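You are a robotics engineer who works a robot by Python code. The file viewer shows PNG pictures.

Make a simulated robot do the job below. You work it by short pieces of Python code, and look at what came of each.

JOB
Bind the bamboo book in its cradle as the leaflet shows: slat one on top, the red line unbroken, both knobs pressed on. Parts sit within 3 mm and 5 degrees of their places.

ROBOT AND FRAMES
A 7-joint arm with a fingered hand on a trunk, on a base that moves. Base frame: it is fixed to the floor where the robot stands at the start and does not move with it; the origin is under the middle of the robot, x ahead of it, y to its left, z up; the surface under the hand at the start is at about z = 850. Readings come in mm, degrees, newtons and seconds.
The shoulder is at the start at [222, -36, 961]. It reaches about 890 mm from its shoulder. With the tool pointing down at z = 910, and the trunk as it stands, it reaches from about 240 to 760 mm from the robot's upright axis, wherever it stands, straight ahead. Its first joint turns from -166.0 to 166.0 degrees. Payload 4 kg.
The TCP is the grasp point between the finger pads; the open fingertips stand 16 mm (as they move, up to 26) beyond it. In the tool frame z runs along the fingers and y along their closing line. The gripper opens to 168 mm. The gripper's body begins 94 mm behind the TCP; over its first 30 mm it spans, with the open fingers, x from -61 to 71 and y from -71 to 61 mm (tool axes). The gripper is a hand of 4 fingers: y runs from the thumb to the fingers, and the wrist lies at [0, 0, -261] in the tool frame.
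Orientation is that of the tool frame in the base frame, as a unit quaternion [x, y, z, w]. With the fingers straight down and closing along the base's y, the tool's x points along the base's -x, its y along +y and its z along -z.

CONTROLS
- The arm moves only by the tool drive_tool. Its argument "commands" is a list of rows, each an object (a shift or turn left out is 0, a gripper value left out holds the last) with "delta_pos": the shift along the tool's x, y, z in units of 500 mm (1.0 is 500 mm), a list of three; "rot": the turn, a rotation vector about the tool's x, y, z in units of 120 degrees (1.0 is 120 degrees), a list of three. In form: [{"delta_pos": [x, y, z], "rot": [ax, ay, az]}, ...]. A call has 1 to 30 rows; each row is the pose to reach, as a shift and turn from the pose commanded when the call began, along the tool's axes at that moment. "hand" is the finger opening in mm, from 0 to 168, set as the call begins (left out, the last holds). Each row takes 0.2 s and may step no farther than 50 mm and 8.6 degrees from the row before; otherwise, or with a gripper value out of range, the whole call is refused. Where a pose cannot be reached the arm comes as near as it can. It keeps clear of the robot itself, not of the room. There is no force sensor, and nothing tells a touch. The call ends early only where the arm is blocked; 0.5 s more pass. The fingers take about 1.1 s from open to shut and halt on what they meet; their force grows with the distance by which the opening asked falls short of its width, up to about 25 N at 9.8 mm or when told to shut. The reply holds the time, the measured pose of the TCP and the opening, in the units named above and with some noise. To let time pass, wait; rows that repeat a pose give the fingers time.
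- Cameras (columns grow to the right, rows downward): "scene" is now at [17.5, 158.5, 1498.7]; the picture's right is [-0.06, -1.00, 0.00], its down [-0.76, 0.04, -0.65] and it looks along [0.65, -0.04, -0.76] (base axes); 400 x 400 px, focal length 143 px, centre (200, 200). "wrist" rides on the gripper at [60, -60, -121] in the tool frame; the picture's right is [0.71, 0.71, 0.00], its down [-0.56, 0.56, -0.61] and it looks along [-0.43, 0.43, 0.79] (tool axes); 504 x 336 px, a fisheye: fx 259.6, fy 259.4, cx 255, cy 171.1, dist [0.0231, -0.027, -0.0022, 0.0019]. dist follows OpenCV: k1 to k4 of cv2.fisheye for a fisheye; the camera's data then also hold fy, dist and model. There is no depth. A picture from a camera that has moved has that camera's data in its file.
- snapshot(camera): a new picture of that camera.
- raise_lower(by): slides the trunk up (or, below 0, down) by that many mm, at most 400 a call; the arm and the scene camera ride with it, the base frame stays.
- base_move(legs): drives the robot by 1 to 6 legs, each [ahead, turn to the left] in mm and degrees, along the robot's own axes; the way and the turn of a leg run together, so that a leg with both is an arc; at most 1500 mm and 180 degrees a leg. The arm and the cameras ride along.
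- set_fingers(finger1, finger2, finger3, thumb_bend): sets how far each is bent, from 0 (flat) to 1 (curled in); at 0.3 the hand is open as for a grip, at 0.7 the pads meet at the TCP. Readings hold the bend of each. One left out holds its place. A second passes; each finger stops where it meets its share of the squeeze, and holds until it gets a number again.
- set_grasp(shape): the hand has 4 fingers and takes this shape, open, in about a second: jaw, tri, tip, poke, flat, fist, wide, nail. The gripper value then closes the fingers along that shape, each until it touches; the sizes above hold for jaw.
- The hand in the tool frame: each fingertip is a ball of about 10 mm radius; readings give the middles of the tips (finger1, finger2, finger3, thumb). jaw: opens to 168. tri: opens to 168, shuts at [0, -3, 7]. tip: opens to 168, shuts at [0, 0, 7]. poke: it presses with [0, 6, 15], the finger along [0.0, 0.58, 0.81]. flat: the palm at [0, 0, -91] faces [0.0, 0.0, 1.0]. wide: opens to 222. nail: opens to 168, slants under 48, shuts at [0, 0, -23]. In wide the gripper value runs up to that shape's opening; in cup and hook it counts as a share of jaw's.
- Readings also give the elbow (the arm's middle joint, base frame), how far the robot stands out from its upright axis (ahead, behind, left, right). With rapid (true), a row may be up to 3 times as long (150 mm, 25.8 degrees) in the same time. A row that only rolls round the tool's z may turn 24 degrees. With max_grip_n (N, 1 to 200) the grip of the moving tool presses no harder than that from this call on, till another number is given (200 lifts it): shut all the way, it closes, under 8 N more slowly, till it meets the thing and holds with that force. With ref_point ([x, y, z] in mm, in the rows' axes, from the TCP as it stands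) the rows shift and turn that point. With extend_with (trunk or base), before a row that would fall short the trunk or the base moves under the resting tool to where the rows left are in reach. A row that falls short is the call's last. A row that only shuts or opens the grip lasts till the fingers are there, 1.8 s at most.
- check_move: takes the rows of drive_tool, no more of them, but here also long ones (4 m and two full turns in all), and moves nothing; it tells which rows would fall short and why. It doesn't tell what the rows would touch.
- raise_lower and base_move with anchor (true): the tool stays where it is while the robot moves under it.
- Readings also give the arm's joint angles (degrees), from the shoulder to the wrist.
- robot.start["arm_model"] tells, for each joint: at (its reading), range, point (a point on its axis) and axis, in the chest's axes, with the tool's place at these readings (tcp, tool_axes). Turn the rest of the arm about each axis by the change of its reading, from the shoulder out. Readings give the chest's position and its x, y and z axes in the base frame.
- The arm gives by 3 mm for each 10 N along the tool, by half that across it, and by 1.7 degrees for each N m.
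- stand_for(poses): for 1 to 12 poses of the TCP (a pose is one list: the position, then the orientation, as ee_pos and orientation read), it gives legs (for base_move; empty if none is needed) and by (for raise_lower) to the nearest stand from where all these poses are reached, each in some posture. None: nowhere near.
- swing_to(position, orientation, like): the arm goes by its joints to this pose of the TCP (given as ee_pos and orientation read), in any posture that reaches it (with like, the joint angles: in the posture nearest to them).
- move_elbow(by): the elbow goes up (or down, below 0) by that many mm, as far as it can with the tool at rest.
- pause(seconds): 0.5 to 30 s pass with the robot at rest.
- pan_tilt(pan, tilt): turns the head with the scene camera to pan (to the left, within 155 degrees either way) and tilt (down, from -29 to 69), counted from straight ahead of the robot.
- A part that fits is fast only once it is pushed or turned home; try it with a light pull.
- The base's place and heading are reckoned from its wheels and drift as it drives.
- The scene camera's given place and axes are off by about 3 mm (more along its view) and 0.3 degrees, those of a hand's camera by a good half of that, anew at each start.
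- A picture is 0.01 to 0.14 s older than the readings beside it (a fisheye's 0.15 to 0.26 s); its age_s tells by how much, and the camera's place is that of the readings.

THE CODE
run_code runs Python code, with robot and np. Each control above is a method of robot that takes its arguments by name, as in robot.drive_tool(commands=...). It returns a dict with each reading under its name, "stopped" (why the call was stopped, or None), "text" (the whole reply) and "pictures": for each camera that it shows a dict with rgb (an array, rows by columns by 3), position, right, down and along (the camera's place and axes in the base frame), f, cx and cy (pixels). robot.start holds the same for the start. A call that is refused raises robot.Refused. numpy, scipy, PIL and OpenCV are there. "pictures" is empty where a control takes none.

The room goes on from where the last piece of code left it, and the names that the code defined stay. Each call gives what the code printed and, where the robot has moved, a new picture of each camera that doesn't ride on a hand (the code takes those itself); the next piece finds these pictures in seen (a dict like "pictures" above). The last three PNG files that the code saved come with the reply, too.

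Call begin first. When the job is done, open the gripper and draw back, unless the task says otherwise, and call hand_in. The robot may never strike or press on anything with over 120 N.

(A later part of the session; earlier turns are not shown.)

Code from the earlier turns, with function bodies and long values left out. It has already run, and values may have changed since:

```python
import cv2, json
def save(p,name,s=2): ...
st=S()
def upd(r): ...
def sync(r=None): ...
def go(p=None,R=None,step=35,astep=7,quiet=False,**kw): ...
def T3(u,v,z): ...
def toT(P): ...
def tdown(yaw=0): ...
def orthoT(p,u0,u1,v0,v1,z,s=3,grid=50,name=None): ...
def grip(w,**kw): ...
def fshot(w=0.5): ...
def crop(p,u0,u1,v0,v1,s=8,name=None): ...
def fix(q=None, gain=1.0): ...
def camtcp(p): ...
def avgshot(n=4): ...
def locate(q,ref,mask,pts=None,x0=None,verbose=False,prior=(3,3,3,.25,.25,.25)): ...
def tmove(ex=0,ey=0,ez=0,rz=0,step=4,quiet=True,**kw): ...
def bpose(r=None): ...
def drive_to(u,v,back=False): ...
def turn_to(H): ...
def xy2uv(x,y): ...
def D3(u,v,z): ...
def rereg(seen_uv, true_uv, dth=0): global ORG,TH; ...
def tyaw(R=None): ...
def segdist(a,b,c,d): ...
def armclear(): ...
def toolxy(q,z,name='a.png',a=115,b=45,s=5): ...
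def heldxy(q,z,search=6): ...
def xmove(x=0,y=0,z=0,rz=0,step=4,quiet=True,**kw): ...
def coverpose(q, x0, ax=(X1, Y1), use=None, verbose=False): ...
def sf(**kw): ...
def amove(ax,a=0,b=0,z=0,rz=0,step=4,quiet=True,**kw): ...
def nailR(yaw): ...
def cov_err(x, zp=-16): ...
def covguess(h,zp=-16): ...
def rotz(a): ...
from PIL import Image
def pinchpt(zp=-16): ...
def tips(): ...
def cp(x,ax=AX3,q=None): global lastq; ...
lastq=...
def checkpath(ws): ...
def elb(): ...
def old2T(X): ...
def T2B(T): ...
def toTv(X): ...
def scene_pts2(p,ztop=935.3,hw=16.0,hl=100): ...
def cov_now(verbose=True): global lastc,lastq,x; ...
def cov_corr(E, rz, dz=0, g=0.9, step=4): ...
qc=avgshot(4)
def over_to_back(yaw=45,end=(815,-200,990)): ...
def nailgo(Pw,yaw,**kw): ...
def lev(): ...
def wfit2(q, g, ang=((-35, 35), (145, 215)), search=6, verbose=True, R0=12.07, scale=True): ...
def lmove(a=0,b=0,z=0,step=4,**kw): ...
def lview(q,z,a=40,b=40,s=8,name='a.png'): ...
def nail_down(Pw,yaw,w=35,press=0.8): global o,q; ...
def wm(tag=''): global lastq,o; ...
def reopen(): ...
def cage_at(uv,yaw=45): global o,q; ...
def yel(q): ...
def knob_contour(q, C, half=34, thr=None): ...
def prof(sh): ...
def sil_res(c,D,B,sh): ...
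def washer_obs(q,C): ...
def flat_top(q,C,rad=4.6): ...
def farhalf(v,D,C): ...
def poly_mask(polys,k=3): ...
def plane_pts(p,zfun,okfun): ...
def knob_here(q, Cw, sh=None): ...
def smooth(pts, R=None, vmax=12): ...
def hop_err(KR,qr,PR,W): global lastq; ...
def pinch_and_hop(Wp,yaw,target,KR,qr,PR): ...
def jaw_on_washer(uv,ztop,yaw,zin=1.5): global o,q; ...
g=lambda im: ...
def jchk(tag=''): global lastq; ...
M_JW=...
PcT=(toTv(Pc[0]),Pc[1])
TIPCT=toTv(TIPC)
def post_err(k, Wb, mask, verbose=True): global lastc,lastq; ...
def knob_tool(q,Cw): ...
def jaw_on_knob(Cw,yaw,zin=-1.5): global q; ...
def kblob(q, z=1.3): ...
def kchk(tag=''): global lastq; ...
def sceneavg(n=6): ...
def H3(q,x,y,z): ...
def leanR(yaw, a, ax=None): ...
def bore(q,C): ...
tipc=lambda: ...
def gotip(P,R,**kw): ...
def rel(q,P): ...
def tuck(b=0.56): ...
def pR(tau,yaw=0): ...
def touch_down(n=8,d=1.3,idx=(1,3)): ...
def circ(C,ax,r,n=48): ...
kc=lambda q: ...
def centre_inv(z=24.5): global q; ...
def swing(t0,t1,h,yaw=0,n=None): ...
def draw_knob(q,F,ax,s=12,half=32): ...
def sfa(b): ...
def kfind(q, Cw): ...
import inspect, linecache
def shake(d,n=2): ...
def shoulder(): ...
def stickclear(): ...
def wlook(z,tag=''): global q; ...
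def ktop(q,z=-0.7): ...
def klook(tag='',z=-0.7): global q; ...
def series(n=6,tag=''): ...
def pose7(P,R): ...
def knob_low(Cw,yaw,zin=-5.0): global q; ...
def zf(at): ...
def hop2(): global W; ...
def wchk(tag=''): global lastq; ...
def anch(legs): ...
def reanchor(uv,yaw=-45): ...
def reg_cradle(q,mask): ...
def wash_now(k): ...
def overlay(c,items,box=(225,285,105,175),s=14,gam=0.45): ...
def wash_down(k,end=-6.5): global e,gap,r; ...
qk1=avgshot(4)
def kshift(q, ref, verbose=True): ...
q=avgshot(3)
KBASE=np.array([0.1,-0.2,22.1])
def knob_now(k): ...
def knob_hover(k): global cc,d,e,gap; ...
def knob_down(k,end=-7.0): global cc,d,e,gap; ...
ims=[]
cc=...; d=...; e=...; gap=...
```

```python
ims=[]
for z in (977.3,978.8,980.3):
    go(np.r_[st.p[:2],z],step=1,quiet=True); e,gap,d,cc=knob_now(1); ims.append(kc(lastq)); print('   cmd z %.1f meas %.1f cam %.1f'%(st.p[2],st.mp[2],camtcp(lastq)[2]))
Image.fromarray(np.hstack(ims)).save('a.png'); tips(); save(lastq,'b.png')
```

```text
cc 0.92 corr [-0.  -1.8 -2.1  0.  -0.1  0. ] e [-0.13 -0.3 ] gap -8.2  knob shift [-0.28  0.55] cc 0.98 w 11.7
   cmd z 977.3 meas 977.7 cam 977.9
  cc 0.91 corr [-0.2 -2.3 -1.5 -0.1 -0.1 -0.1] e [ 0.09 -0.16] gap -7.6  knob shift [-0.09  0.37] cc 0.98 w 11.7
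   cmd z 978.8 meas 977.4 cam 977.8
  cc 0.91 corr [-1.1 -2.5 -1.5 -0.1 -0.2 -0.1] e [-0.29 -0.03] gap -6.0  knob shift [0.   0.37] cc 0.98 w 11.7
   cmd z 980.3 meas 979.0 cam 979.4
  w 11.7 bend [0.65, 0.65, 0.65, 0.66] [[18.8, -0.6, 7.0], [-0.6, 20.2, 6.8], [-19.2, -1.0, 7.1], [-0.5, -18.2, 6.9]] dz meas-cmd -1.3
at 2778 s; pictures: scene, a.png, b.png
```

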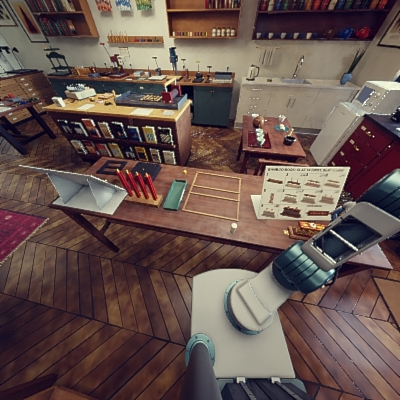

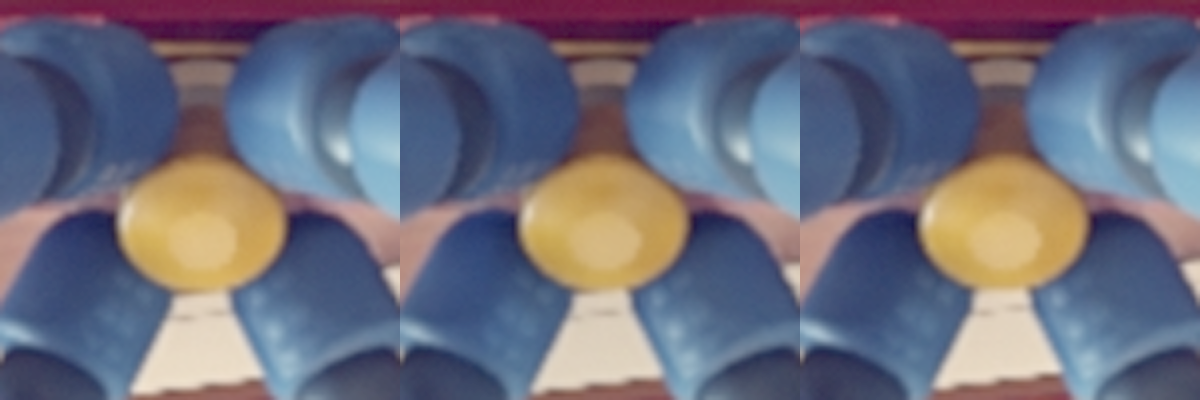

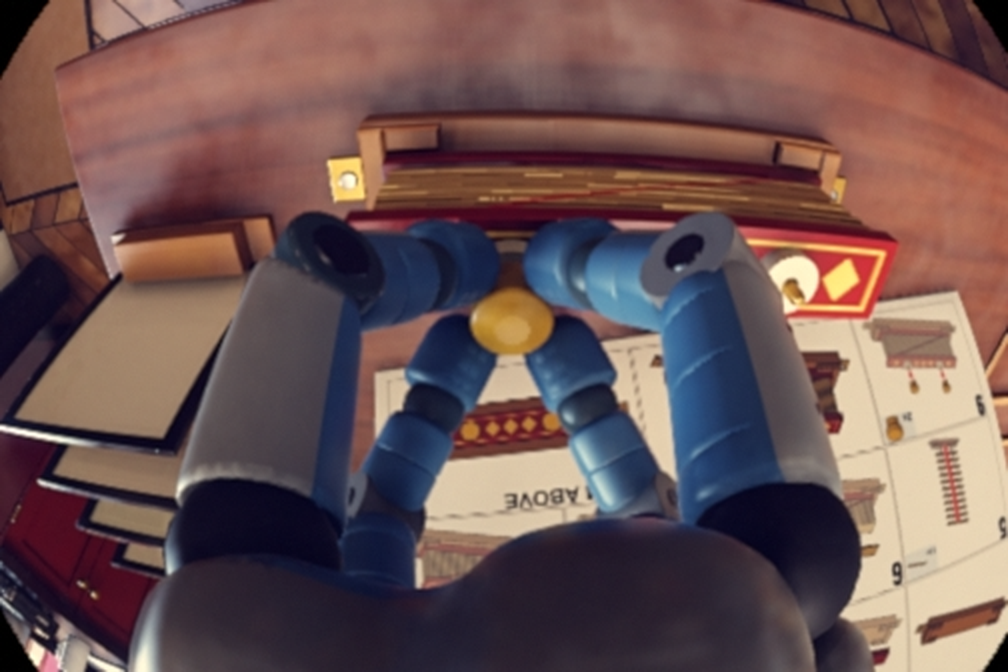

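```python
def prof(q):
    f=q.get('rgbf',q['rgb']).astype(np.float32); return f[95:135,253:259].mean(1)
qp=avgshot(4); cp_=locate(qp,qc,M_JW,(T2B(PcT[0]),PcT[1]),verbose=True)
go(np.r_[st.p[:2],976.5],step=1.5,quiet=True); qn=avgshot(4); cn=locate(qn,qc,M_JW,(T2B(PcT[0]),PcT[1]),verbose=True)
print(toT(camtcp(cp_)),toT(camtcp(cn)),camtcp(qp)[2],camtcp(qn)[2])
Image.fromarray(np.vstack([g(crop(x,150,460,50,140,s=4)) for x in (qp,qn)]+[cv2.resize(np.clip(128+3*(qp['rgbf']-qn['rgbf']),0,255).astype(np.uint8)[50:140,150:460],None,fx=4,fy=4,interpolation=cv2.INTER_CUBIC)])).save('a.png')
print(np.round(prof(qp)[:,1])); print(np.round(prof(qn)[:,1]))
```

```text
corr [-1.11 -2.41 -1.5  -0.11 -0.2  -0.06] cc 0.904 n 10881 sd [0.09 0.14 0.1  0.03 0.02 0.01]
  corr [-0.62 -1.66 -1.49 -0.07 -0.1  -0.07] cc 0.916 n 10802 sd [0.08 0.13 0.1  0.03 0.02 0.01]
[ 419.2  -230.94  978.18] [ 419.57 -231.38  976.14] 979.3528336689062 977.4658640018595
[100.  81.  59.  69.  82.  58.  27.  17.  13.   7.   6.   7.   7.   8.
   8.   5.   5.   6.   5.   6.  24.  49.  54.  35.  27.  43.  54.  57.
  60.  59.  52.  36.  31.  32.  32.  30.  25.  22.  21.  21.]
[105.  86.  64.  81.  99.  66.  26.  16.  14.   8.   6.   6.   7.  10.
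   9.   5.   4.   6.   6.   7.  24.  48.  54.  35.  27.  43.  54.  57.
  58.  58.  52.  38.  33.  34.  34.  32.  27.  24.  23.  23.]
at 2779 s; pictures: scene, a.png
```

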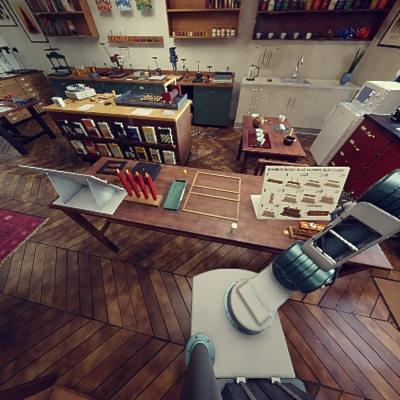

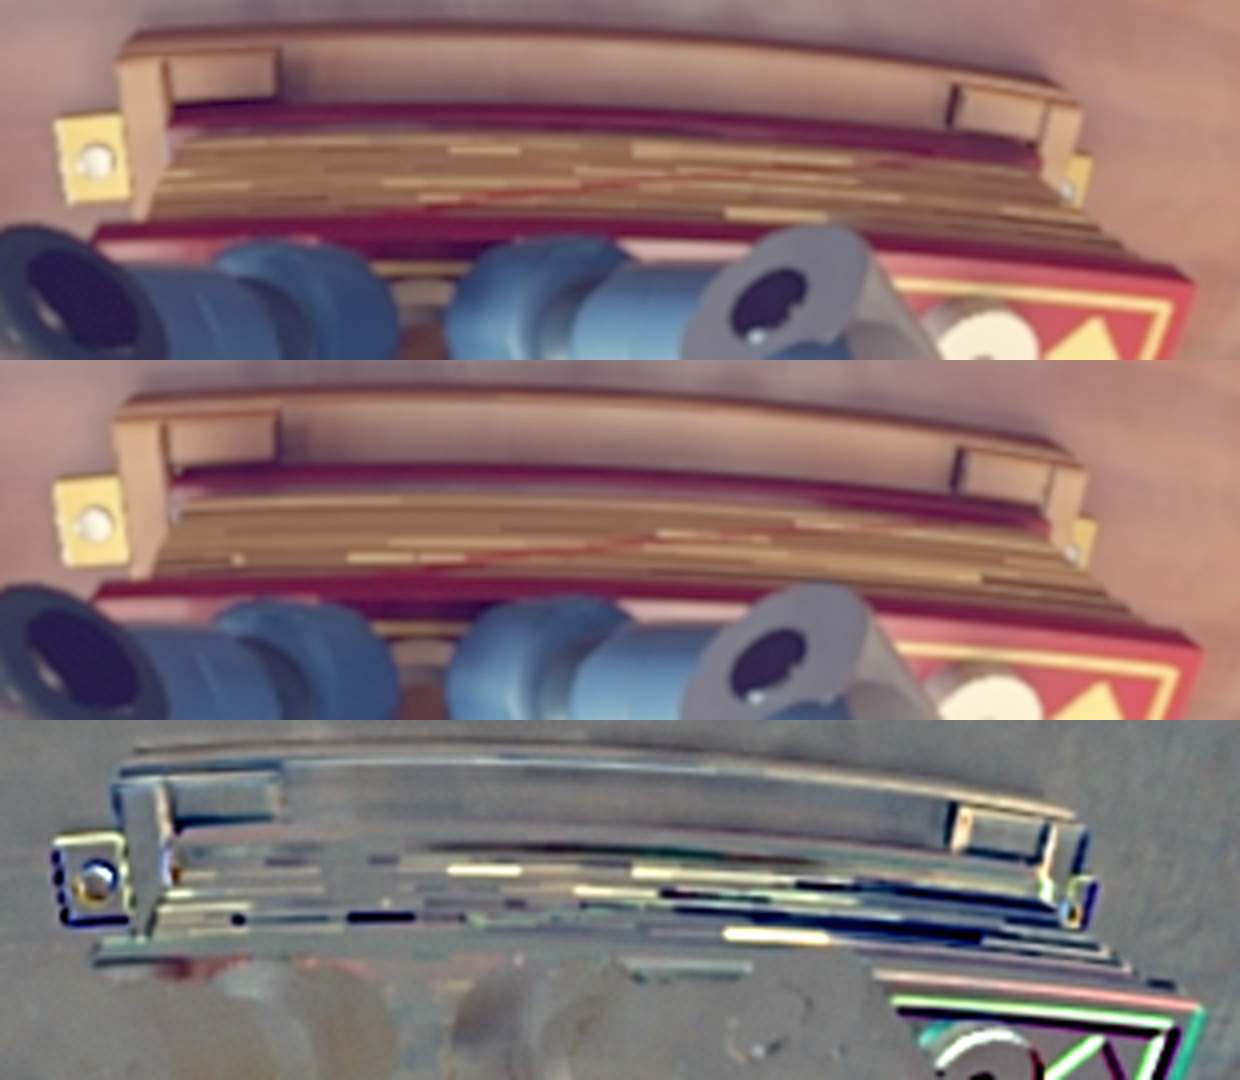

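```python
go(np.r_[st.p[:2],977.3],step=1.5,quiet=True); sfa(0.64); sfa(0.60); q=avgshot(3); ims=[kc(q)]
c=locate(q,qc,M_JW,(T2B(PcT[0]),PcT[1]),verbose=True); F1=knob_here(c,T2B(TIPCT[1])-[0,0,8.5]); print('foot',toT(F1))
smooth([st.p+[0,0,40]],vmax=8); q=avgshot(3); ims.append(kc(q)); c=locate(q,qc,M_JW,(T2B(PcT[0]),PcT[1]),verbose=True); print('foot',toT(knob_here(c,F1)))
grip(0,max_grip_n=200); upd(robot.pause(seconds=1)); tips()
def press_knob(k,depth=6.0):
    # shut fingertips on the knob's top; the arm's give tells the force (3 mm = 10 N)
    KB_=np.array([0,0,19.5]); e,gap=post_err(k,KB_,M_JW); print()
    for i in range(5):
        g2=gap-17.0; dz=min(8,g2-2) if abs(g2-2)>0.9 else 0
        if dz==0 and np.linalg.norm(e)<0.9: break
        tmove(e[0]*.7,e[1]*.7,dz,step=3); e,gap=post_err(k,KB_,M_JW); print()
    z0=st.p[2]-gap; fr=[]
    for i in range(8):
        tmove(0,0,2,step=1); e,gap=post_err(k,KB_,M_JW); lag=gap-(st.p[2]-z0); print('  lag %.1f'%lag,st.r['fingertips']); fr.append(kc(lastq))
        if lag>depth-0.8 or gap<8: break
    upd(robot.pause(seconds=1)); go(st.p+[0,0,10],step=2,quiet=True); go(st.p+[0,0,20],step=6,quiet=True); return fr
fr=press_knob(1); Image.fromarray(np.hstack(ims+[fr[0],fr[-1]])).save('a.png')
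```

```text
corr [-0.61 -2.65 -0.41 -0.02 -0.06  0.02] cc 0.878 n 10802 sd [0.11 0.14 0.12 0.03 0.03 0.02]
Traceback (most recent call last):
  File "code161", line 16, in knob_here
    s=least_squares(lambda B: np.r_[sil_res(q['position'],D,B,sh)/0.5,np.cross(B+[0,0,sh[0]]-q['position'],fd)/0.2,(B[2]-Cw[2])/1.5],Cw,loss='soft_l1'); return s.x
  File "code161", line 16, in <lambda>
    s=least_squares(lambda B: np.r_[sil_res(q['position'],D,B,sh)/0.5,np.cross(B+[0,0,sh[0]]-q['position'],fd)/0.2,(B[2]-Cw[2])/1.5],Cw,loss='soft_l1'); return s.x
                                    ~~~~~~~^^^^^^^^^^^^^^^^^^^^^^
  File "code159", line 25, in sil_res
    zz,rr=prof(sh); t=(B[2]+zz[None,:]-c[2])/D[:,2:3]; X=c[None,None,:2]+t[...,None]*D[:,None,:2]
          ~~~~^^^^
  File "code266", line 2, in prof
    f=q.get('rgbf',q['rgb']).astype(np.float32); return f[95:135,253:259].mean(1)
      ^^^^^
AttributeError: 'numpy.ndarray' object has no attribute 'get'
at 2783 s; pictures: scene
```

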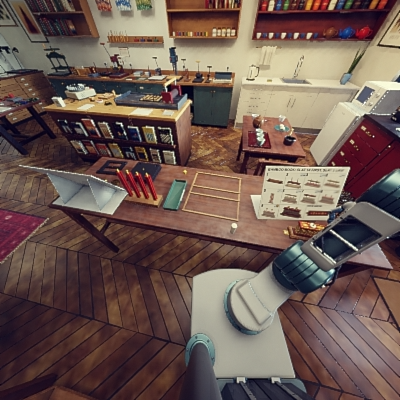

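```python
import ast
def restore(name,before=266):
    for i in range(before-1,0,-1):
        k='code%d'%i
        if k not in linecache.cache: continue
        src=''.join(linecache.cache[k][2])
        try: tr=ast.parse(src)
        except Exception: continue
        for n in tr.body[::-1]:
            if isinstance(n,ast.FunctionDef) and n.name==name:
                exec(compile(ast.Module([n],[]),k,'exec'),globals()); print('restored',name,'from',k); return
restore('prof')
F1=knob_here(c,T2B(TIPCT[1])-[0,0,8.5]); print('foot',toT(F1))
smooth([st.p+[0,0,40]],vmax=8); q=avgshot(3); ims.append(kc(q)); c=locate(q,qc,M_JW,(T2B(PcT[0]),PcT[1]),verbose=True); print('foot',toT(knob_here(c,F1)))
Image.fromarray(np.hstack(ims)).save('a.png')
```

```text
restored prof from code159
foot [ 420.75 -231.55  952.28]
  corr [-2.   -3.06 -2.06  0.08 -0.38 -0.13] cc 0.882 n 13168 sd [0.07 0.16 0.12 0.03 0.02 0.02]
foot [ 419.61 -231.76  952.32]
at 2785 s; pictures: scene, a.png
```

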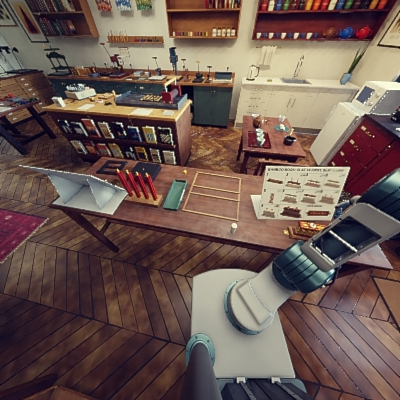

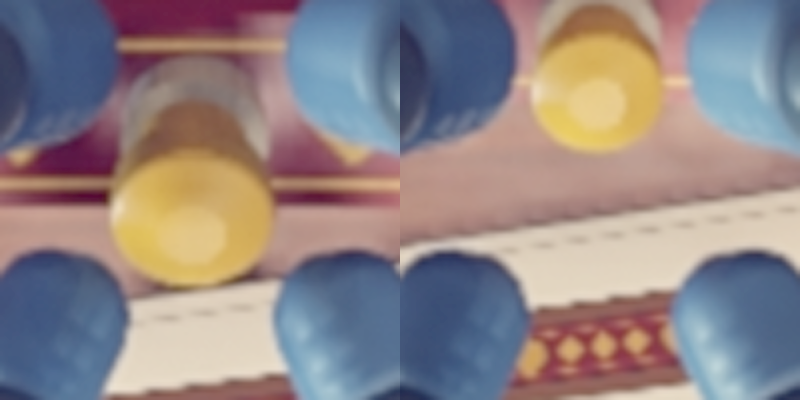

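```python
grip(0,max_grip_n=200); upd(robot.pause(seconds=1)); tips()
def press_knob(k,depth=5.2):
    # shut fingertips on the knob's top; the arm's give tells the force (3 mm = 10 N)
    KB_=np.array([0,0,19.5]); e,gap=post_err(k,KB_,M_JW); print()
    for i in range(7):
        dz=min(8,gap-19.5) if abs(gap-19.5)>0.9 else 0
        if dz==0 and np.linalg.norm(e)<0.9: break
        tmove(e[0]*.7,e[1]*.7,dz,step=3); e,gap=post_err(k,KB_,M_JW); print()
    z0=st.p[2]-gap; fr=[]
    for i in range(7):
        tmove(0,0,2,step=1); e,gap=post_err(k,KB_,M_JW); lag=gap-(st.p[2]-z0); print('  lag %.1f'%lag,st.r['fingertips']); fr.append(kc(lastq))
        if lag>depth-0.8 or gap<10: break
    upd(robot.pause(seconds=1)); go(st.p+[0,0,10],step=2,quiet=True); go(st.p+[0,0,20],step=6,quiet=True); return fr
fr=press_knob(1); Image.fromarray(np.hstack([fr[0],fr[-1],kc(fshot())])).save('a.png')
```

```text
w 0.1 bend [0.69, 0.7, 0.69, 0.7] [[11.0, 0.0, 6.5], [0.2, 8.3, 7.7], [-9.4, -0.2, 8.0], [-0.1, -7.7, 7.0]] dz meas-cmd -0.4
  cc 0.90 corr [-2.2 -2.9 -2.3  0.1 -0.4 -0.2] e [-0.42  1.81] gap 35.4
  cc 0.90 corr [-2.3 -1.9 -2.7 -0.  -0.5 -0.1] e [-1.18 -1.18] gap 27.9
  cc 0.90 corr [-1.9 -1.5 -1.6  0.  -0.4 -0.1] e [ 0.9  -0.15] gap 19.2
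  cc 0.90 corr [-1.6 -2.6 -1.4  0.  -0.3 -0. ] e [-0.1   0.23] gap 19.0
  cc 0.89 corr [-2.5 -3.  -1.9  0.1 -0.4 -0. ] e [ 0.3  -0.15] gap 16.0  lag -1.0 [[11.0, 0.0, 6.5], [0.2, 8.3, 7.7], [-9.4, -0.2, 8.0], [-0.1, -7.7, 7.0]]
  cc 0.89 corr [-2.1 -1.8 -1.7 -0.1 -0.4 -0. ] e [ 0.29 -0.61] gap 15.0  lag -0.0 [[11.0, 0.0, 6.5], [0.2, 8.3, 7.7], [-9.4, -0.2, 8.0], [-0.1, -7.7, 7.0]]
  cc 0.90 corr [-2.1 -2.2 -1.9 -0.  -0.4 -0. ] e [ 0.53 -0.72] gap 14.3  lag 1.4 [[11.0, 0.0, 6.5], [0.2, 8.3, 7.7], [-9.4, -0.2, 8.0], [-0.1, -7.7, 7.0]]
  cc 0.90 corr [-1.3 -1.8 -1.2  0.  -0.3 -0.1] e [ 0.75 -0.75] gap 14.7  lag 3.8 [[11.0, 0.0, 6.5], [0.2, 8.3, 7.7], [-9.4, -0.2, 8.0], [-0.1, -7.7, 7.0]]
  cc 0.90 corr [-0.9 -2.7 -1.3 -0.  -0.3 -0.1] e [ 0.59 -0.45] gap 14.6  lag 5.6 [[11.0, 0.0, 6.5], [0.2, 8.3, 7.7], [-9.4, -0.2, 8.0], [-0.1, -7.7, 7.0]]
at 2802 s; pictures: scene, a.png
```

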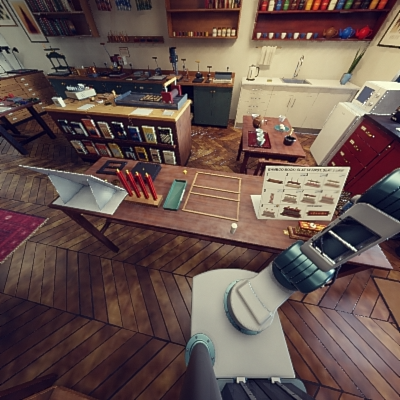

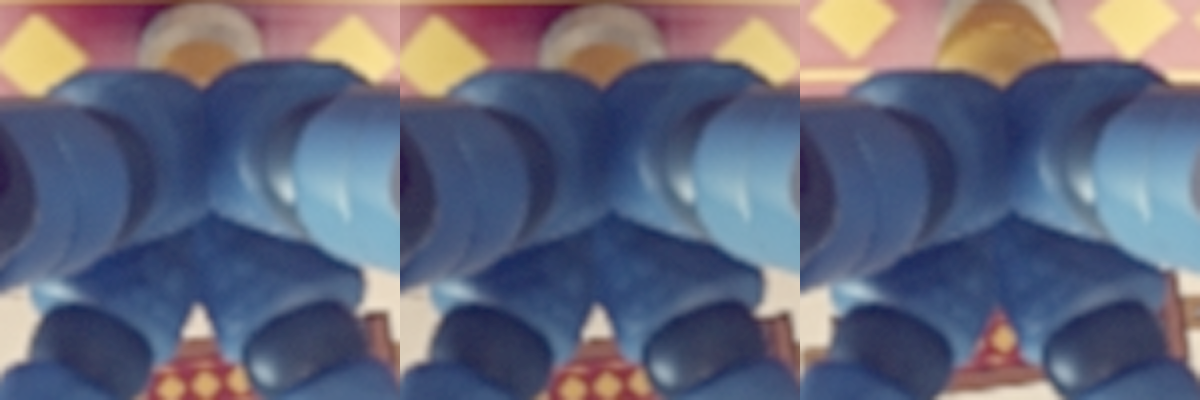

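```python
grip(44); smooth([T3(400,-200,1100),T3(370,100,1200),T3(360,240,1220)],vmax=35); print(st.r['stands out'],elb())
drive_to(5,378); turn_to(0)
s=sceneavg(4); save(s,'a.png'); orthoT(s,200,900,-350,850,849,s=1.0,grid=100,name='b.png'); print(toT(st.p))
```

```text
[457.0, 258.0, 267.0, 267.0] [ 112.  185. 1349.]
(np.float64(15.0), np.float64(373.0), np.float64(79.9)) None
(np.float64(21.0), np.float64(377.0), np.float64(2.0)) None
[ 404.42  378.68 1219.5 ]
at 2817 s; pictures: scene, a.png, b.png
```

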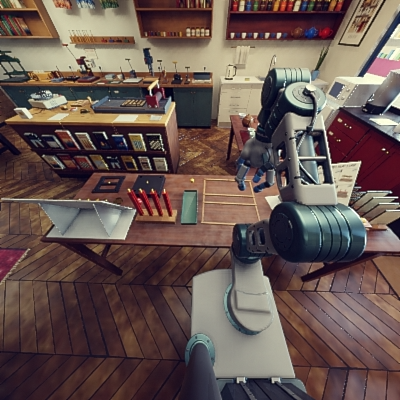

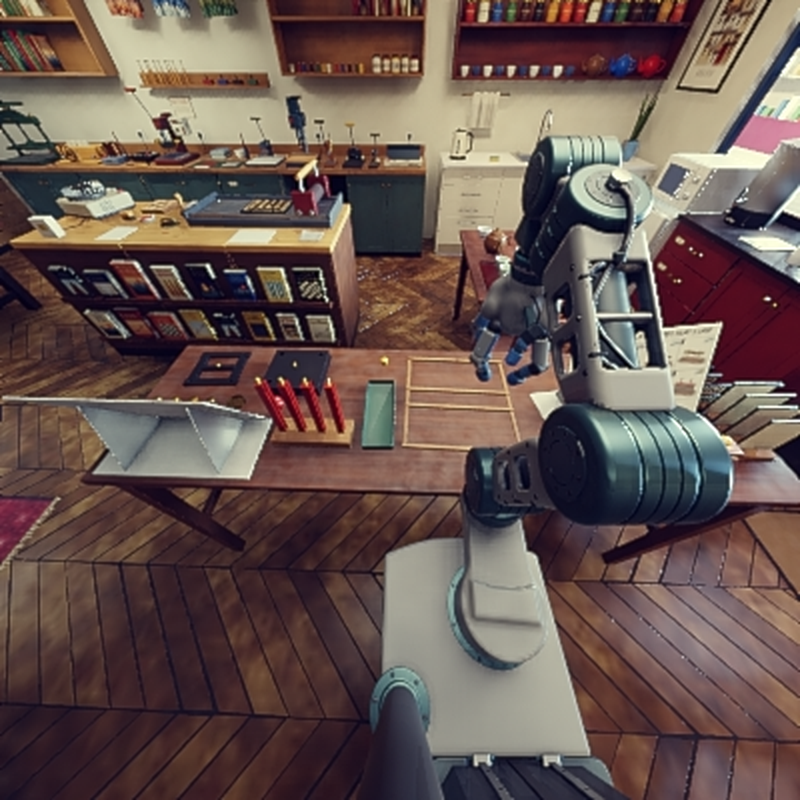

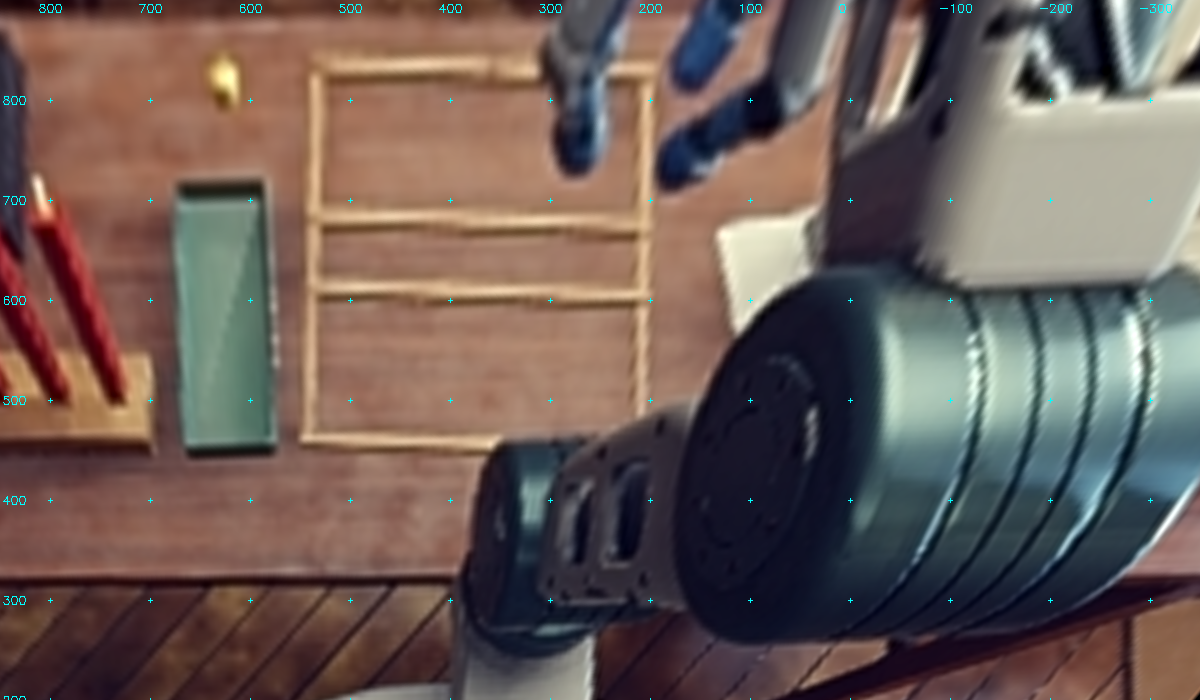

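```python
rereg((324,540),(314,540),0); r=robot.base_move(legs=[[84,0]]); sync(r); print(bpose(),r['stopped'])
R=tdown(-45); checkpath([(T3(600,450,1080),R),(T3(785,625,960),R),(T3(791,629,868),R),(T3(700,480,900),R),(T3(450,330,985),R),(T3(405,30,1010),R),(T3(419,-131,1006),R),(T3(419,-131,970),R)])
go(T3(600,450,1080),R,step=30,quiet=True); smooth([T3(780,620,965)],vmax=28); q=avgshot(2); fix(q,0.7); save(q,'b.png')
orthoT(q,700,900,520,720,870,s=4,grid=10,name='a.png'); print(st.r['joint angles'],elb(),stickclear())
```

```text
(np.float64(92.0), np.float64(378.0), np.float64(2.0)) None
every row is in reach
fingertips at the last pose, as now bent (base frame): [[452.0, -151.0, 962.0], [496.0, -159.0, 962.0], [487.0, -202.0, 963.0], [444.0, -194.0, 963.0]]
[-14.9, -5.7, 47.1, 55.8, 0.6, 77.3, -23.1] [ 515.  512. 1251.] [281, 279, 321]
at 2825 s; pictures: scene, b.png, a.png
```

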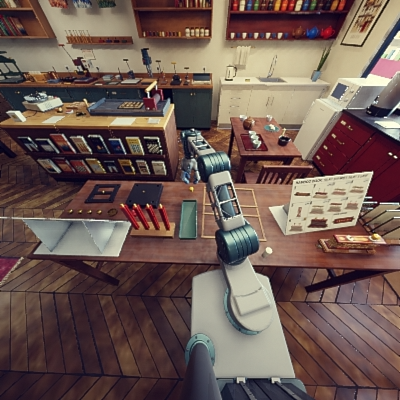

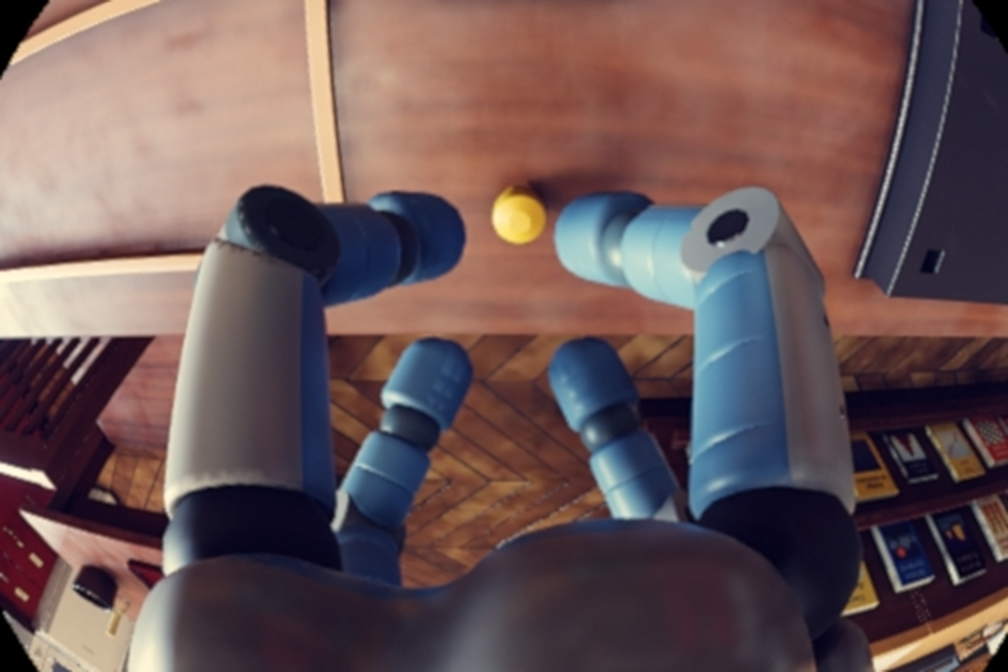

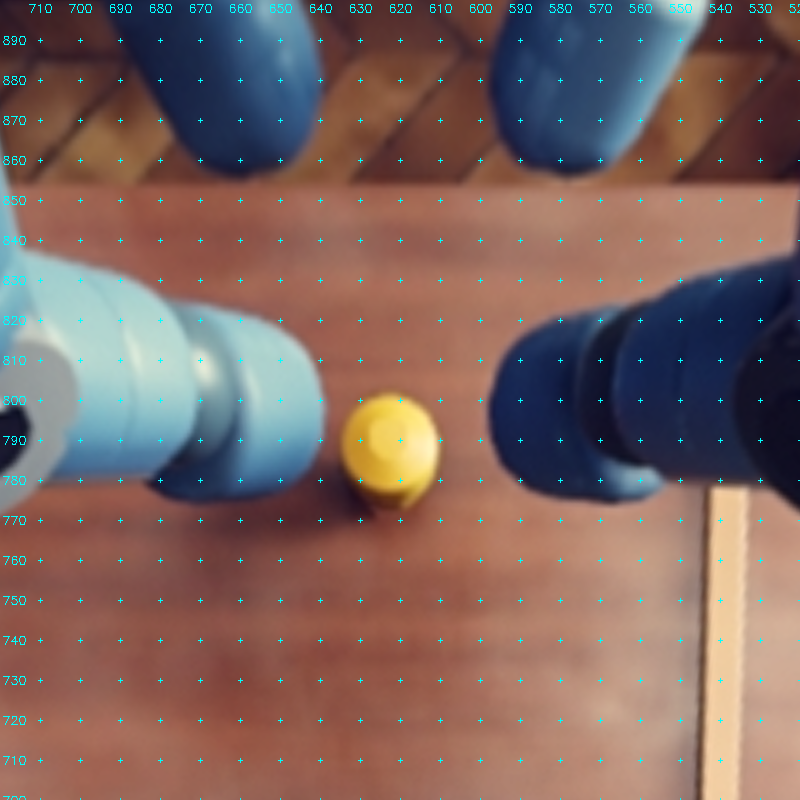

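```python
KB=knob_here(q,T3(789,623,849)); o=knob_low(KB,-45,zin=-4.6)
qk0=avgshot(4); o0,_=knob_tool(qk0,KB); ims=[kc(qk0)]; z0=camtcp(qk0)[2]
sfa(0.635); sfa(0.665); klook('shut',-5); print(camtcp(q)[2]-z0); go(st.p+[0,0,5],step=1.5,quiet=True); klook('lift',-5); qk1=avgshot(4); print(camtcp(q)[2]-z0)
a=series(3,'held')
Image.fromarray(np.hstack(ims)).save('a.png')
Image.fromarray(np.hstack([g(crop(x,225,285,120,190,s=12)) for x in (qk0,qk1)])).save('b.png'); kshift(qk1,qk0)
```

```text
knob top in tool [ 0.71  0.52 39.1 ] foot [790.11 624.51 849.  ]
  knob top in tool [-0.29 -0.41 16.57] foot [787.76 623.13 848.93]
  knob top in tool [-1.52 -0.1   7.95] foot [788.51 623.44 848.26]
  knob top in tool [-0.96  1.36  0.08] foot [789.51 623.84 847.63]
  knob top in tool [-0.14 -0.09 -2.82] foot [789.   622.91 847.42]
  knob top in tool [-0.35 -1.45 -4.36] foot [787.62 622.8  848.97]
  knob top in tool [ 1.   -0.81 -5.08] foot [787.46 622.99 848.68]
  knob top in tool [ 0.96  1.74 -1.9 ] foot [790.67 624.28 848.7 ]
  knob top in tool [-0.47 -0.74 -6.47] foot [789.47 622.59 849.17]
  knob top in tool [-0.42 -0.6  -4.56] foot [788.68 622.77 849.16]
[789.41 621.99 870.68] [788.96 622.75 868.3 ]
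  knob top in tool [-0.19 -0.47 -4.35] foot [788.8  623.   848.95]
shut [789.4 622.  870.7] top [ 0.85 -0.85 -5.  ]  w 11.1 bend [0.66, 0.65, 0.66, 0.65] [[18.5, 0.0, 7.0], [0.5, 19.8, 7.7], [-19.2, 0.1, 6.9], [0.0, -17.9, 6.8]] dz meas-cmd -2.2
0.09981523218243638
lift [789.4 622.  875.7] top [ 0.85 -0.71 -5.  ]  w 11.2 bend [0.66, 0.65, 0.66, 0.65] [[18.5, 0.0, 7.0], [0.5, 19.8, 7.7], [-19.2, 0.1, 6.9], [0.0, -17.9, 6.8]] dz meas-cmd -0.3
5.000581727870895
held 11.2 [0.66, 0.65, 0.66, 0.65] r [18.5 19.8 19.2 17.9] z [7.  7.7 6.9 6.8]
held 11.2 [0.66, 0.65, 0.66, 0.65] r [18.5 19.8 19.2 17.9] z [7.  7.7 6.9 6.8]
held 11.2 [0.66, 0.65, 0.66, 0.65] r [18.5 19.8 19.2 17.9] z [7.  7.7 6.9 6.8]
  knob shift [0.37 0.73] cc 0.92 w 11.2
at 2846 s; pictures: scene, a.png, b.png
```

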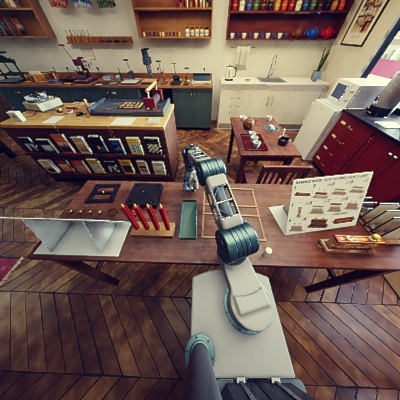

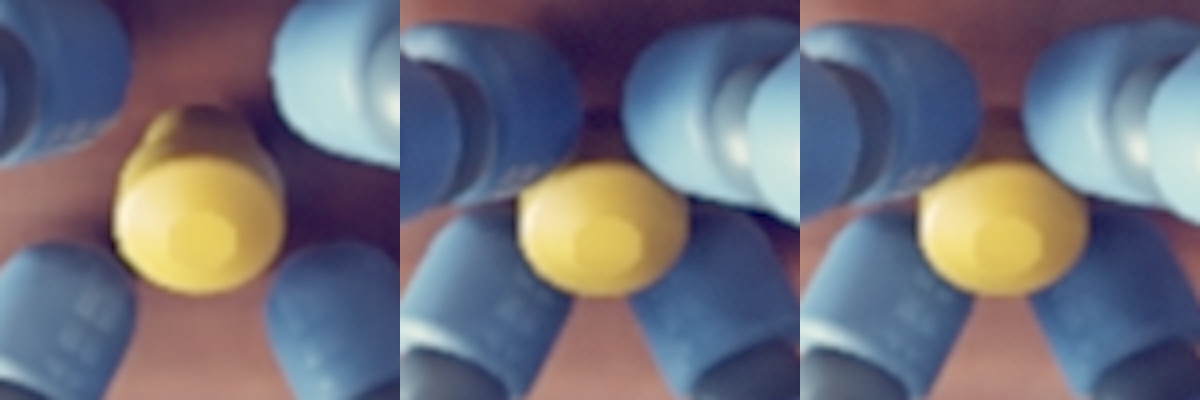

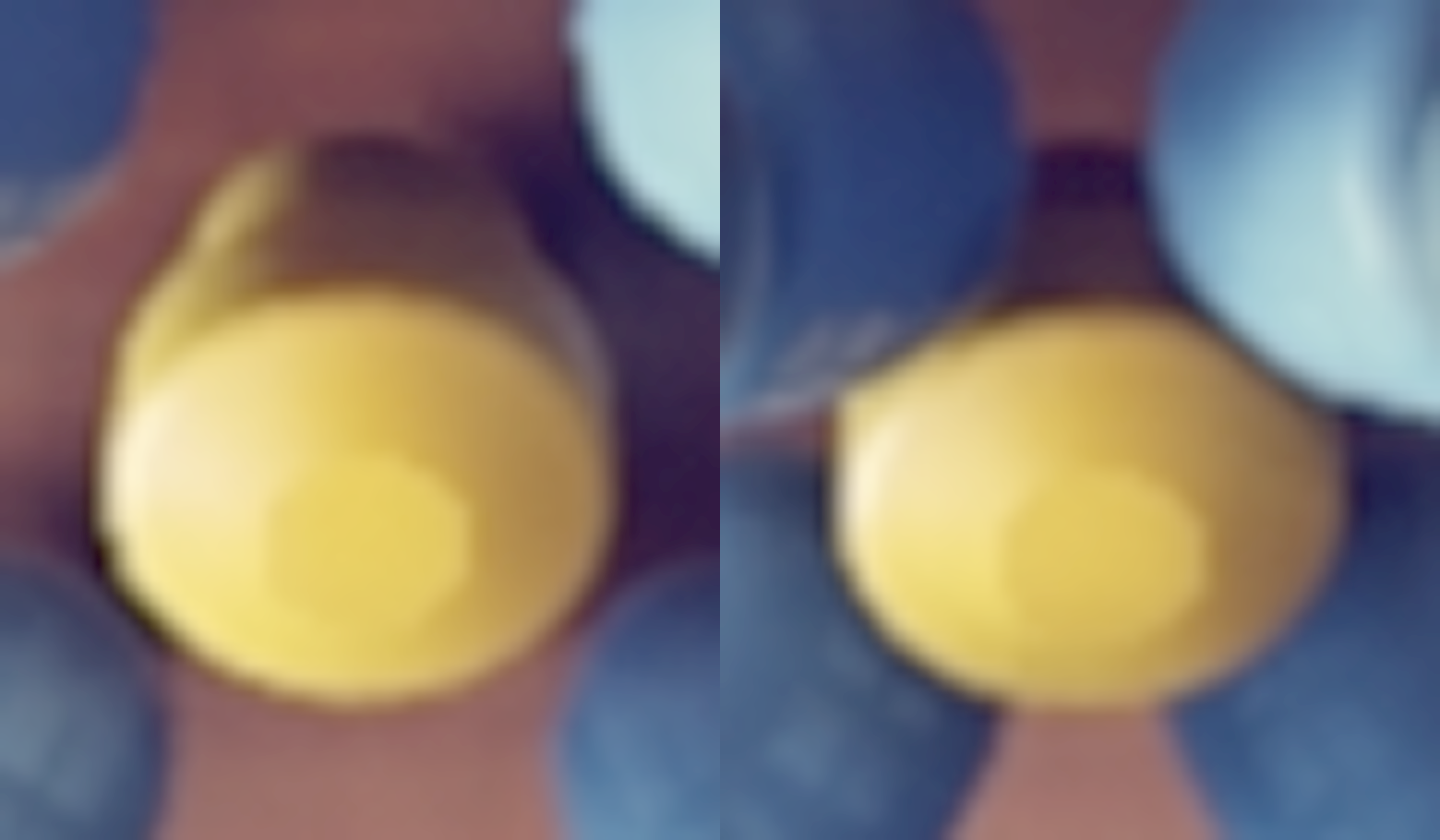

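```python
ims=[]; R=tdown(-45)
PATH=[T3(700,480,905),T3(560,290,930),T3(450,150,1000),T3(410,20,1014),T3(419,-131,1014)]
checkpath([(p,R) for p in PATH])
smooth([st.p+[0,0,25],PATH[0],PATH[1]],vmax=22); q=fshot(); ims.append(kc(q)); d,cc=kshift(q,qk1); assert cc>0.8 and np.abs(d).max()<1.5
smooth(PATH[2:],vmax=24); q=avgshot(3); ims.append(kc(q)); d,cc=kshift(q,qk1); tips()
Image.fromarray(np.hstack(ims)).save('a.png'); save(q,'b.png'); orthoT(q,360,480,-300,-60,945.4,s=4,grid=10,name='c.png'); print(st.r['joint angles'],elb(),armclear())
```

```text
every row is in reach
fingertips at the last pose, as now bent (base frame): [[459.0, -161.0, 1006.0], [485.0, -166.0, 1005.0], [481.0, -192.0, 1006.0], [455.0, -187.0, 1007.0]]
  knob shift [0.09 0.18] cc 0.99 w 10.9
  knob shift [0.64 0.46] cc 0.94 w 10.8
  w 10.8 bend [0.66, 0.65, 0.66, 0.65] [[18.5, 0.0, 7.0], [0.5, 19.8, 7.7], [-19.2, 0.1, 6.9], [0.0, -17.9, 6.8]] dz meas-cmd -1.1
[63.1, 1.7, 20.8, 88.4, 0.5, 70.7, -108.4] [ 292.  121. 1334.] 219.88355748054943
at 2861 s; pictures: scene, a.png, b.png, c.png
```

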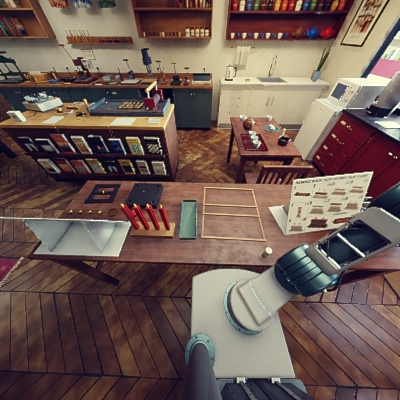

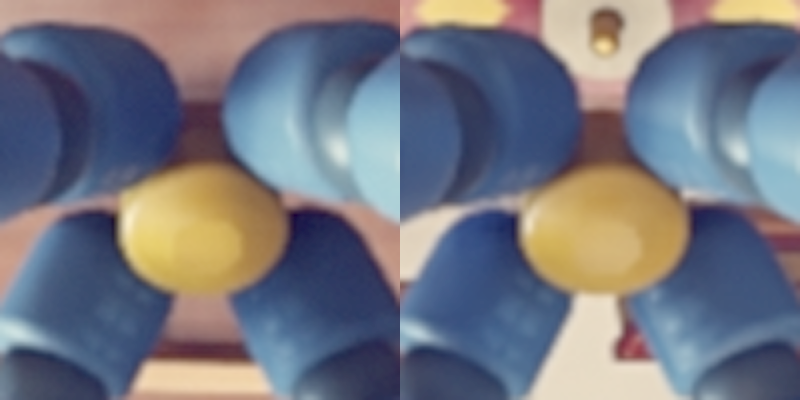

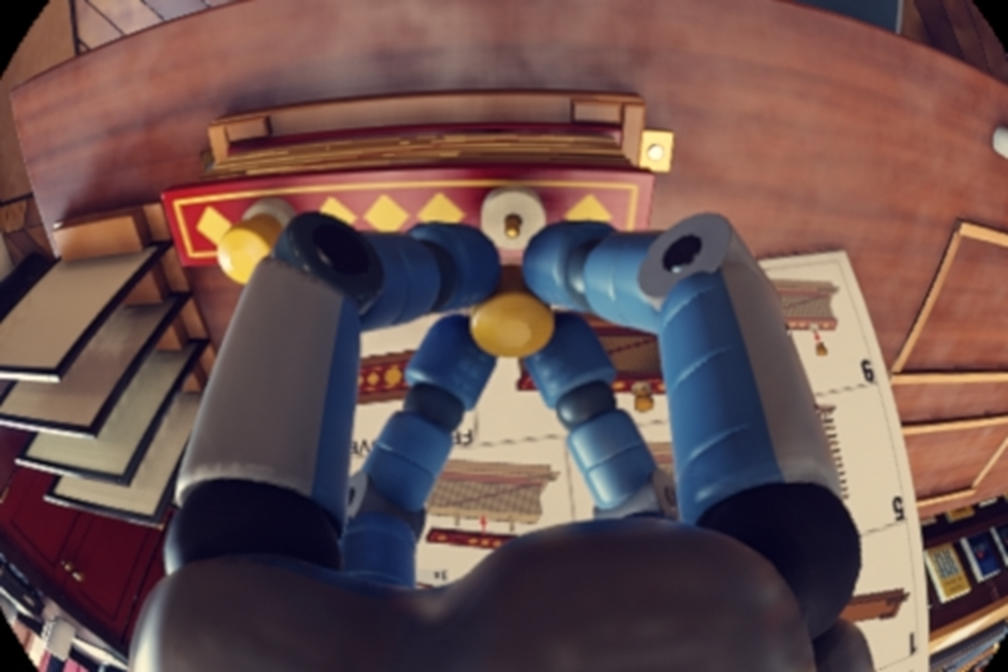

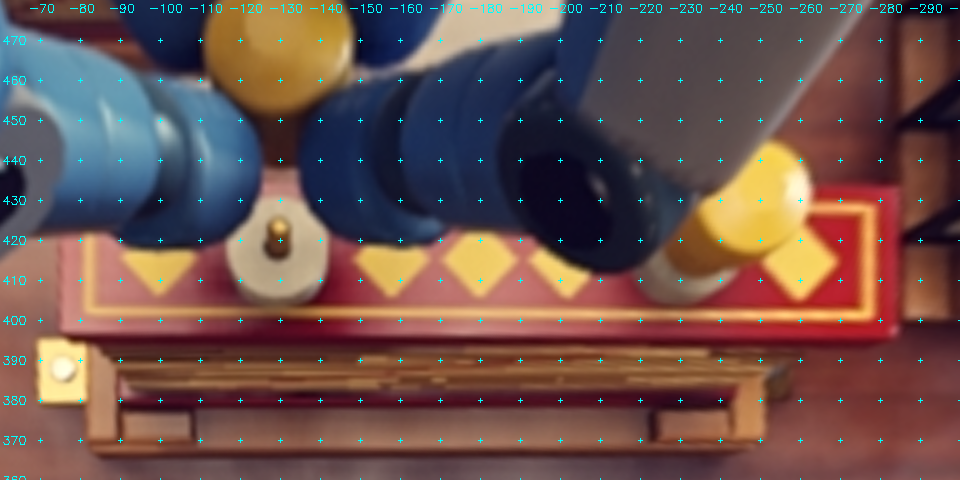

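```python
Image.fromarray(np.hstack([g(crop(x,225,285,120,190,s=11)) for x in (qk1,q)])).save('c.png')
c=reg_cradle(q,M_JW); qk1=q; KBASE=np.array([0.35,0.0,21.05])
go(T3(419.4,-131.1,1005),tdown(-45),step=5,quiet=True)
knob_hover(0); Image.fromarray(g(crop(lastq,225,285,105,190,s=10))).save('b.png')
if np.linalg.norm(e)<0.8 and cc>0.85: knob_down(0)
```

```text
corr [ 2.1  -0.38 -0.71 -0.18 -0.48 -0.18] cc 0.845 n 11437 sd [0.06 0.18 0.07 0.03 0.02 0.02]
   dR [-0.18 -0.48 -0.18] dp [ 3.19 -0.46  0.05]
  corr [-1.    0.41 -0.67 -0.19 -0.48 -0.  ] cc 0.846 n 11436 sd [0.06 0.18 0.07 0.03 0.02 0.02]
   dR [-0.19 -0.48 -0.  ] dp [-0.01  0.01  0.09]
  cc 0.88 corr [-0.3 -0.6 -0.3 -0.  -0.4  0.2] e [-0.32 -1.15] gap 21.7  knob shift [0.   0.09] cc 1.00 w 10.8
  cc 0.81 corr [ 0.  -0.4 -1.5 -0.1 -0.4  0.1] e [-1.5 -0.5] gap 10.6  knob shift [0. 0.] cc 0.99 w 10.8
  cc 0.88 corr [ 0.4 -0.1 -1.3 -0.  -0.3  0. ] e [-0.7  -0.75] gap 3.1  knob shift [0. 0.] cc 0.99 w 10.8
  cc 0.86 corr [ 0.3  0.2 -1.7 -0.2 -0.3  0.1] e [0.07 0.25] gap 3.5  knob shift [0.09 0.  ] cc 0.99 w 10.8
  cc 0.88 corr [ 0.9  1.3 -1.4 -0.2 -0.3  0. ] e [0.09 0.18] gap 1.1  knob shift [0. 0.] cc 0.99 w 10.8
  cc 0.87 corr [-0.8  0.5 -1.5 -0.1 -0.3  0.2] e [-0.6  -0.56] gap -0.0  knob shift [-0.09  0.09] cc 0.99 w 10.6
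  cc 0.89 corr [-0.3 -0.3 -0.7 -0.1 -0.2  0.1] e [ 0.19 -0.1 ] gap 0.0  knob shift [-0.09  0.18] cc 0.99 w 10.6
  cc 0.84 corr [-0.4 -0.3 -1.9 -0.1 -0.3  0. ] e [0.32 0.41] gap -4.1  knob shift [-1.01 -0.55] cc 0.97 w 12.3
knob pushed
at 2871 s; pictures: scene, c.png, b.png, a.png
```

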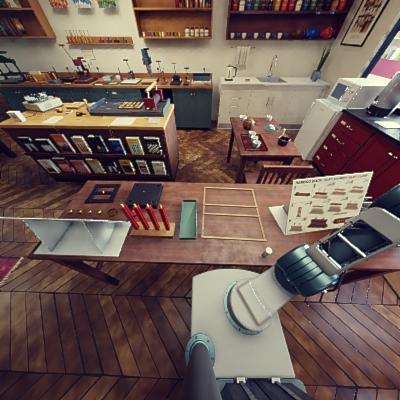

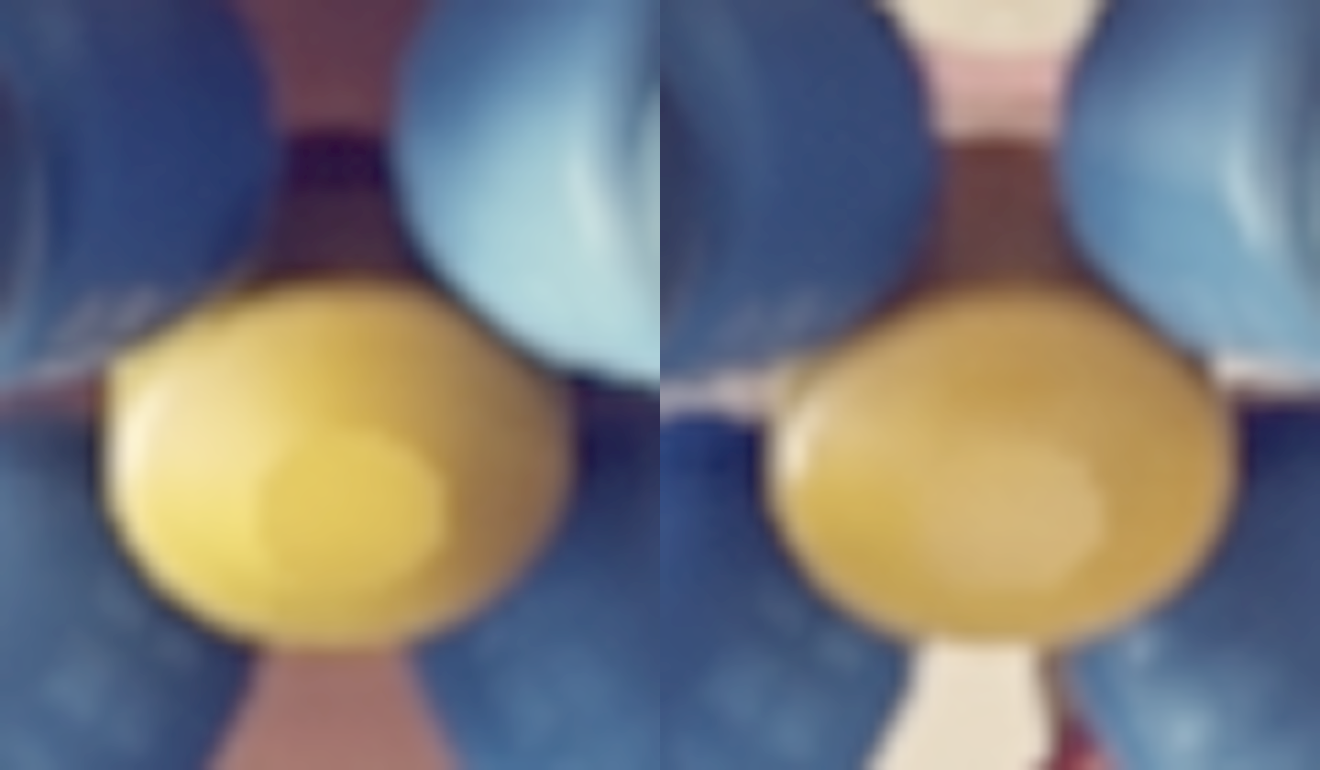

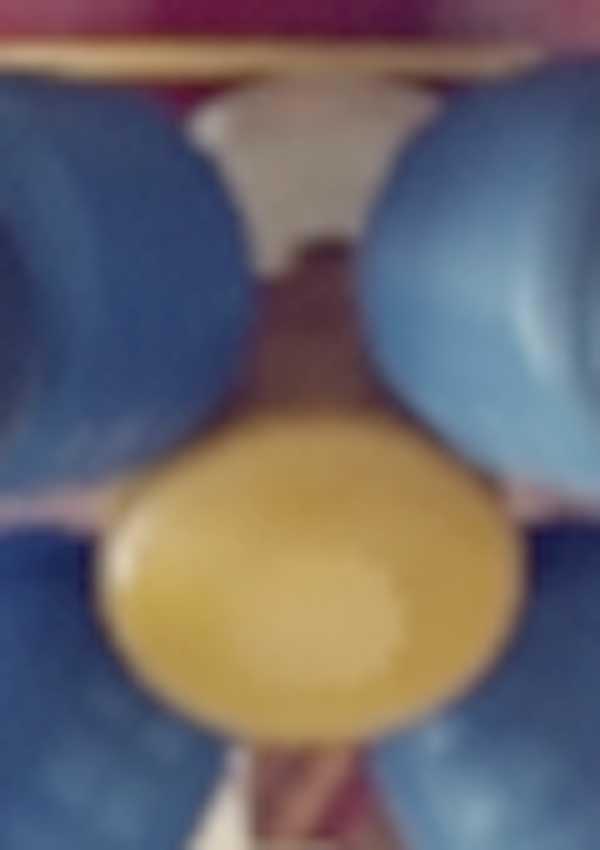

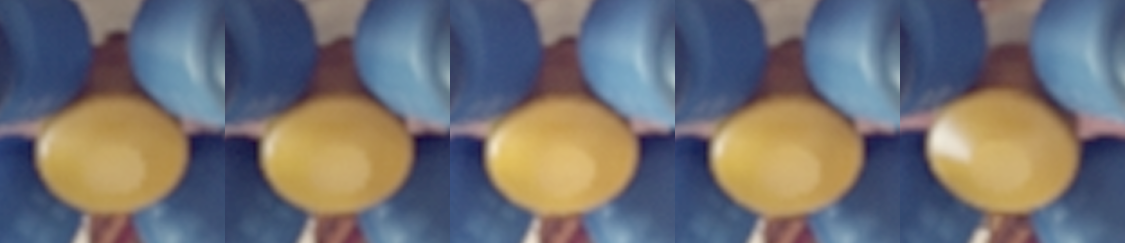

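```python
q=avgshot(4); c=locate(q,qc,M_JW,(T2B(PcT[0]),PcT[1]),verbose=True); tips(); print(toT(st.p),toT(camtcp(c)))
tp=T2B(TIPCT[0])
Image.fromarray(overlay(c,[(tp,3,(0,255,255)),(tp-[0,0,8.5],12,(0,255,0)),(tp-[0,0,8.5],3.4,(0,255,0)),(tp+[0,0,-4.1],8.8,(255,128,0)),(tp+[0,0,-4.1+21.5],11.8,(255,0,0)),(tp+[0,0,-4.1+25.4],4.75,(255,0,0))],box=(225,285,105,190),s=11)).save('a.png')
Image.fromarray(np.hstack([g(crop(x,225,285,105,190,s=10)) for x in (qk1,q)])).save('b.png')
```

```text
corr [ 0.1   0.01 -1.17 -0.14 -0.23  0.1 ] cc 0.862 n 10828 sd [0.06 0.11 0.06 0.02 0.02 0.01]
  w 10.8 bend [0.66, 0.65, 0.65, 0.65] [[18.9, -0.1, 7.3], [0.2, 20.3, 7.0], [-20.0, 0.1, 5.8], [0.0, -18.4, 5.6]] dz meas-cmd -0.8
[ 417.59 -133.01  980.19] [ 418.94 -131.21  979.2 ]
at 2872 s; pictures: scene, a.png, b.png
```

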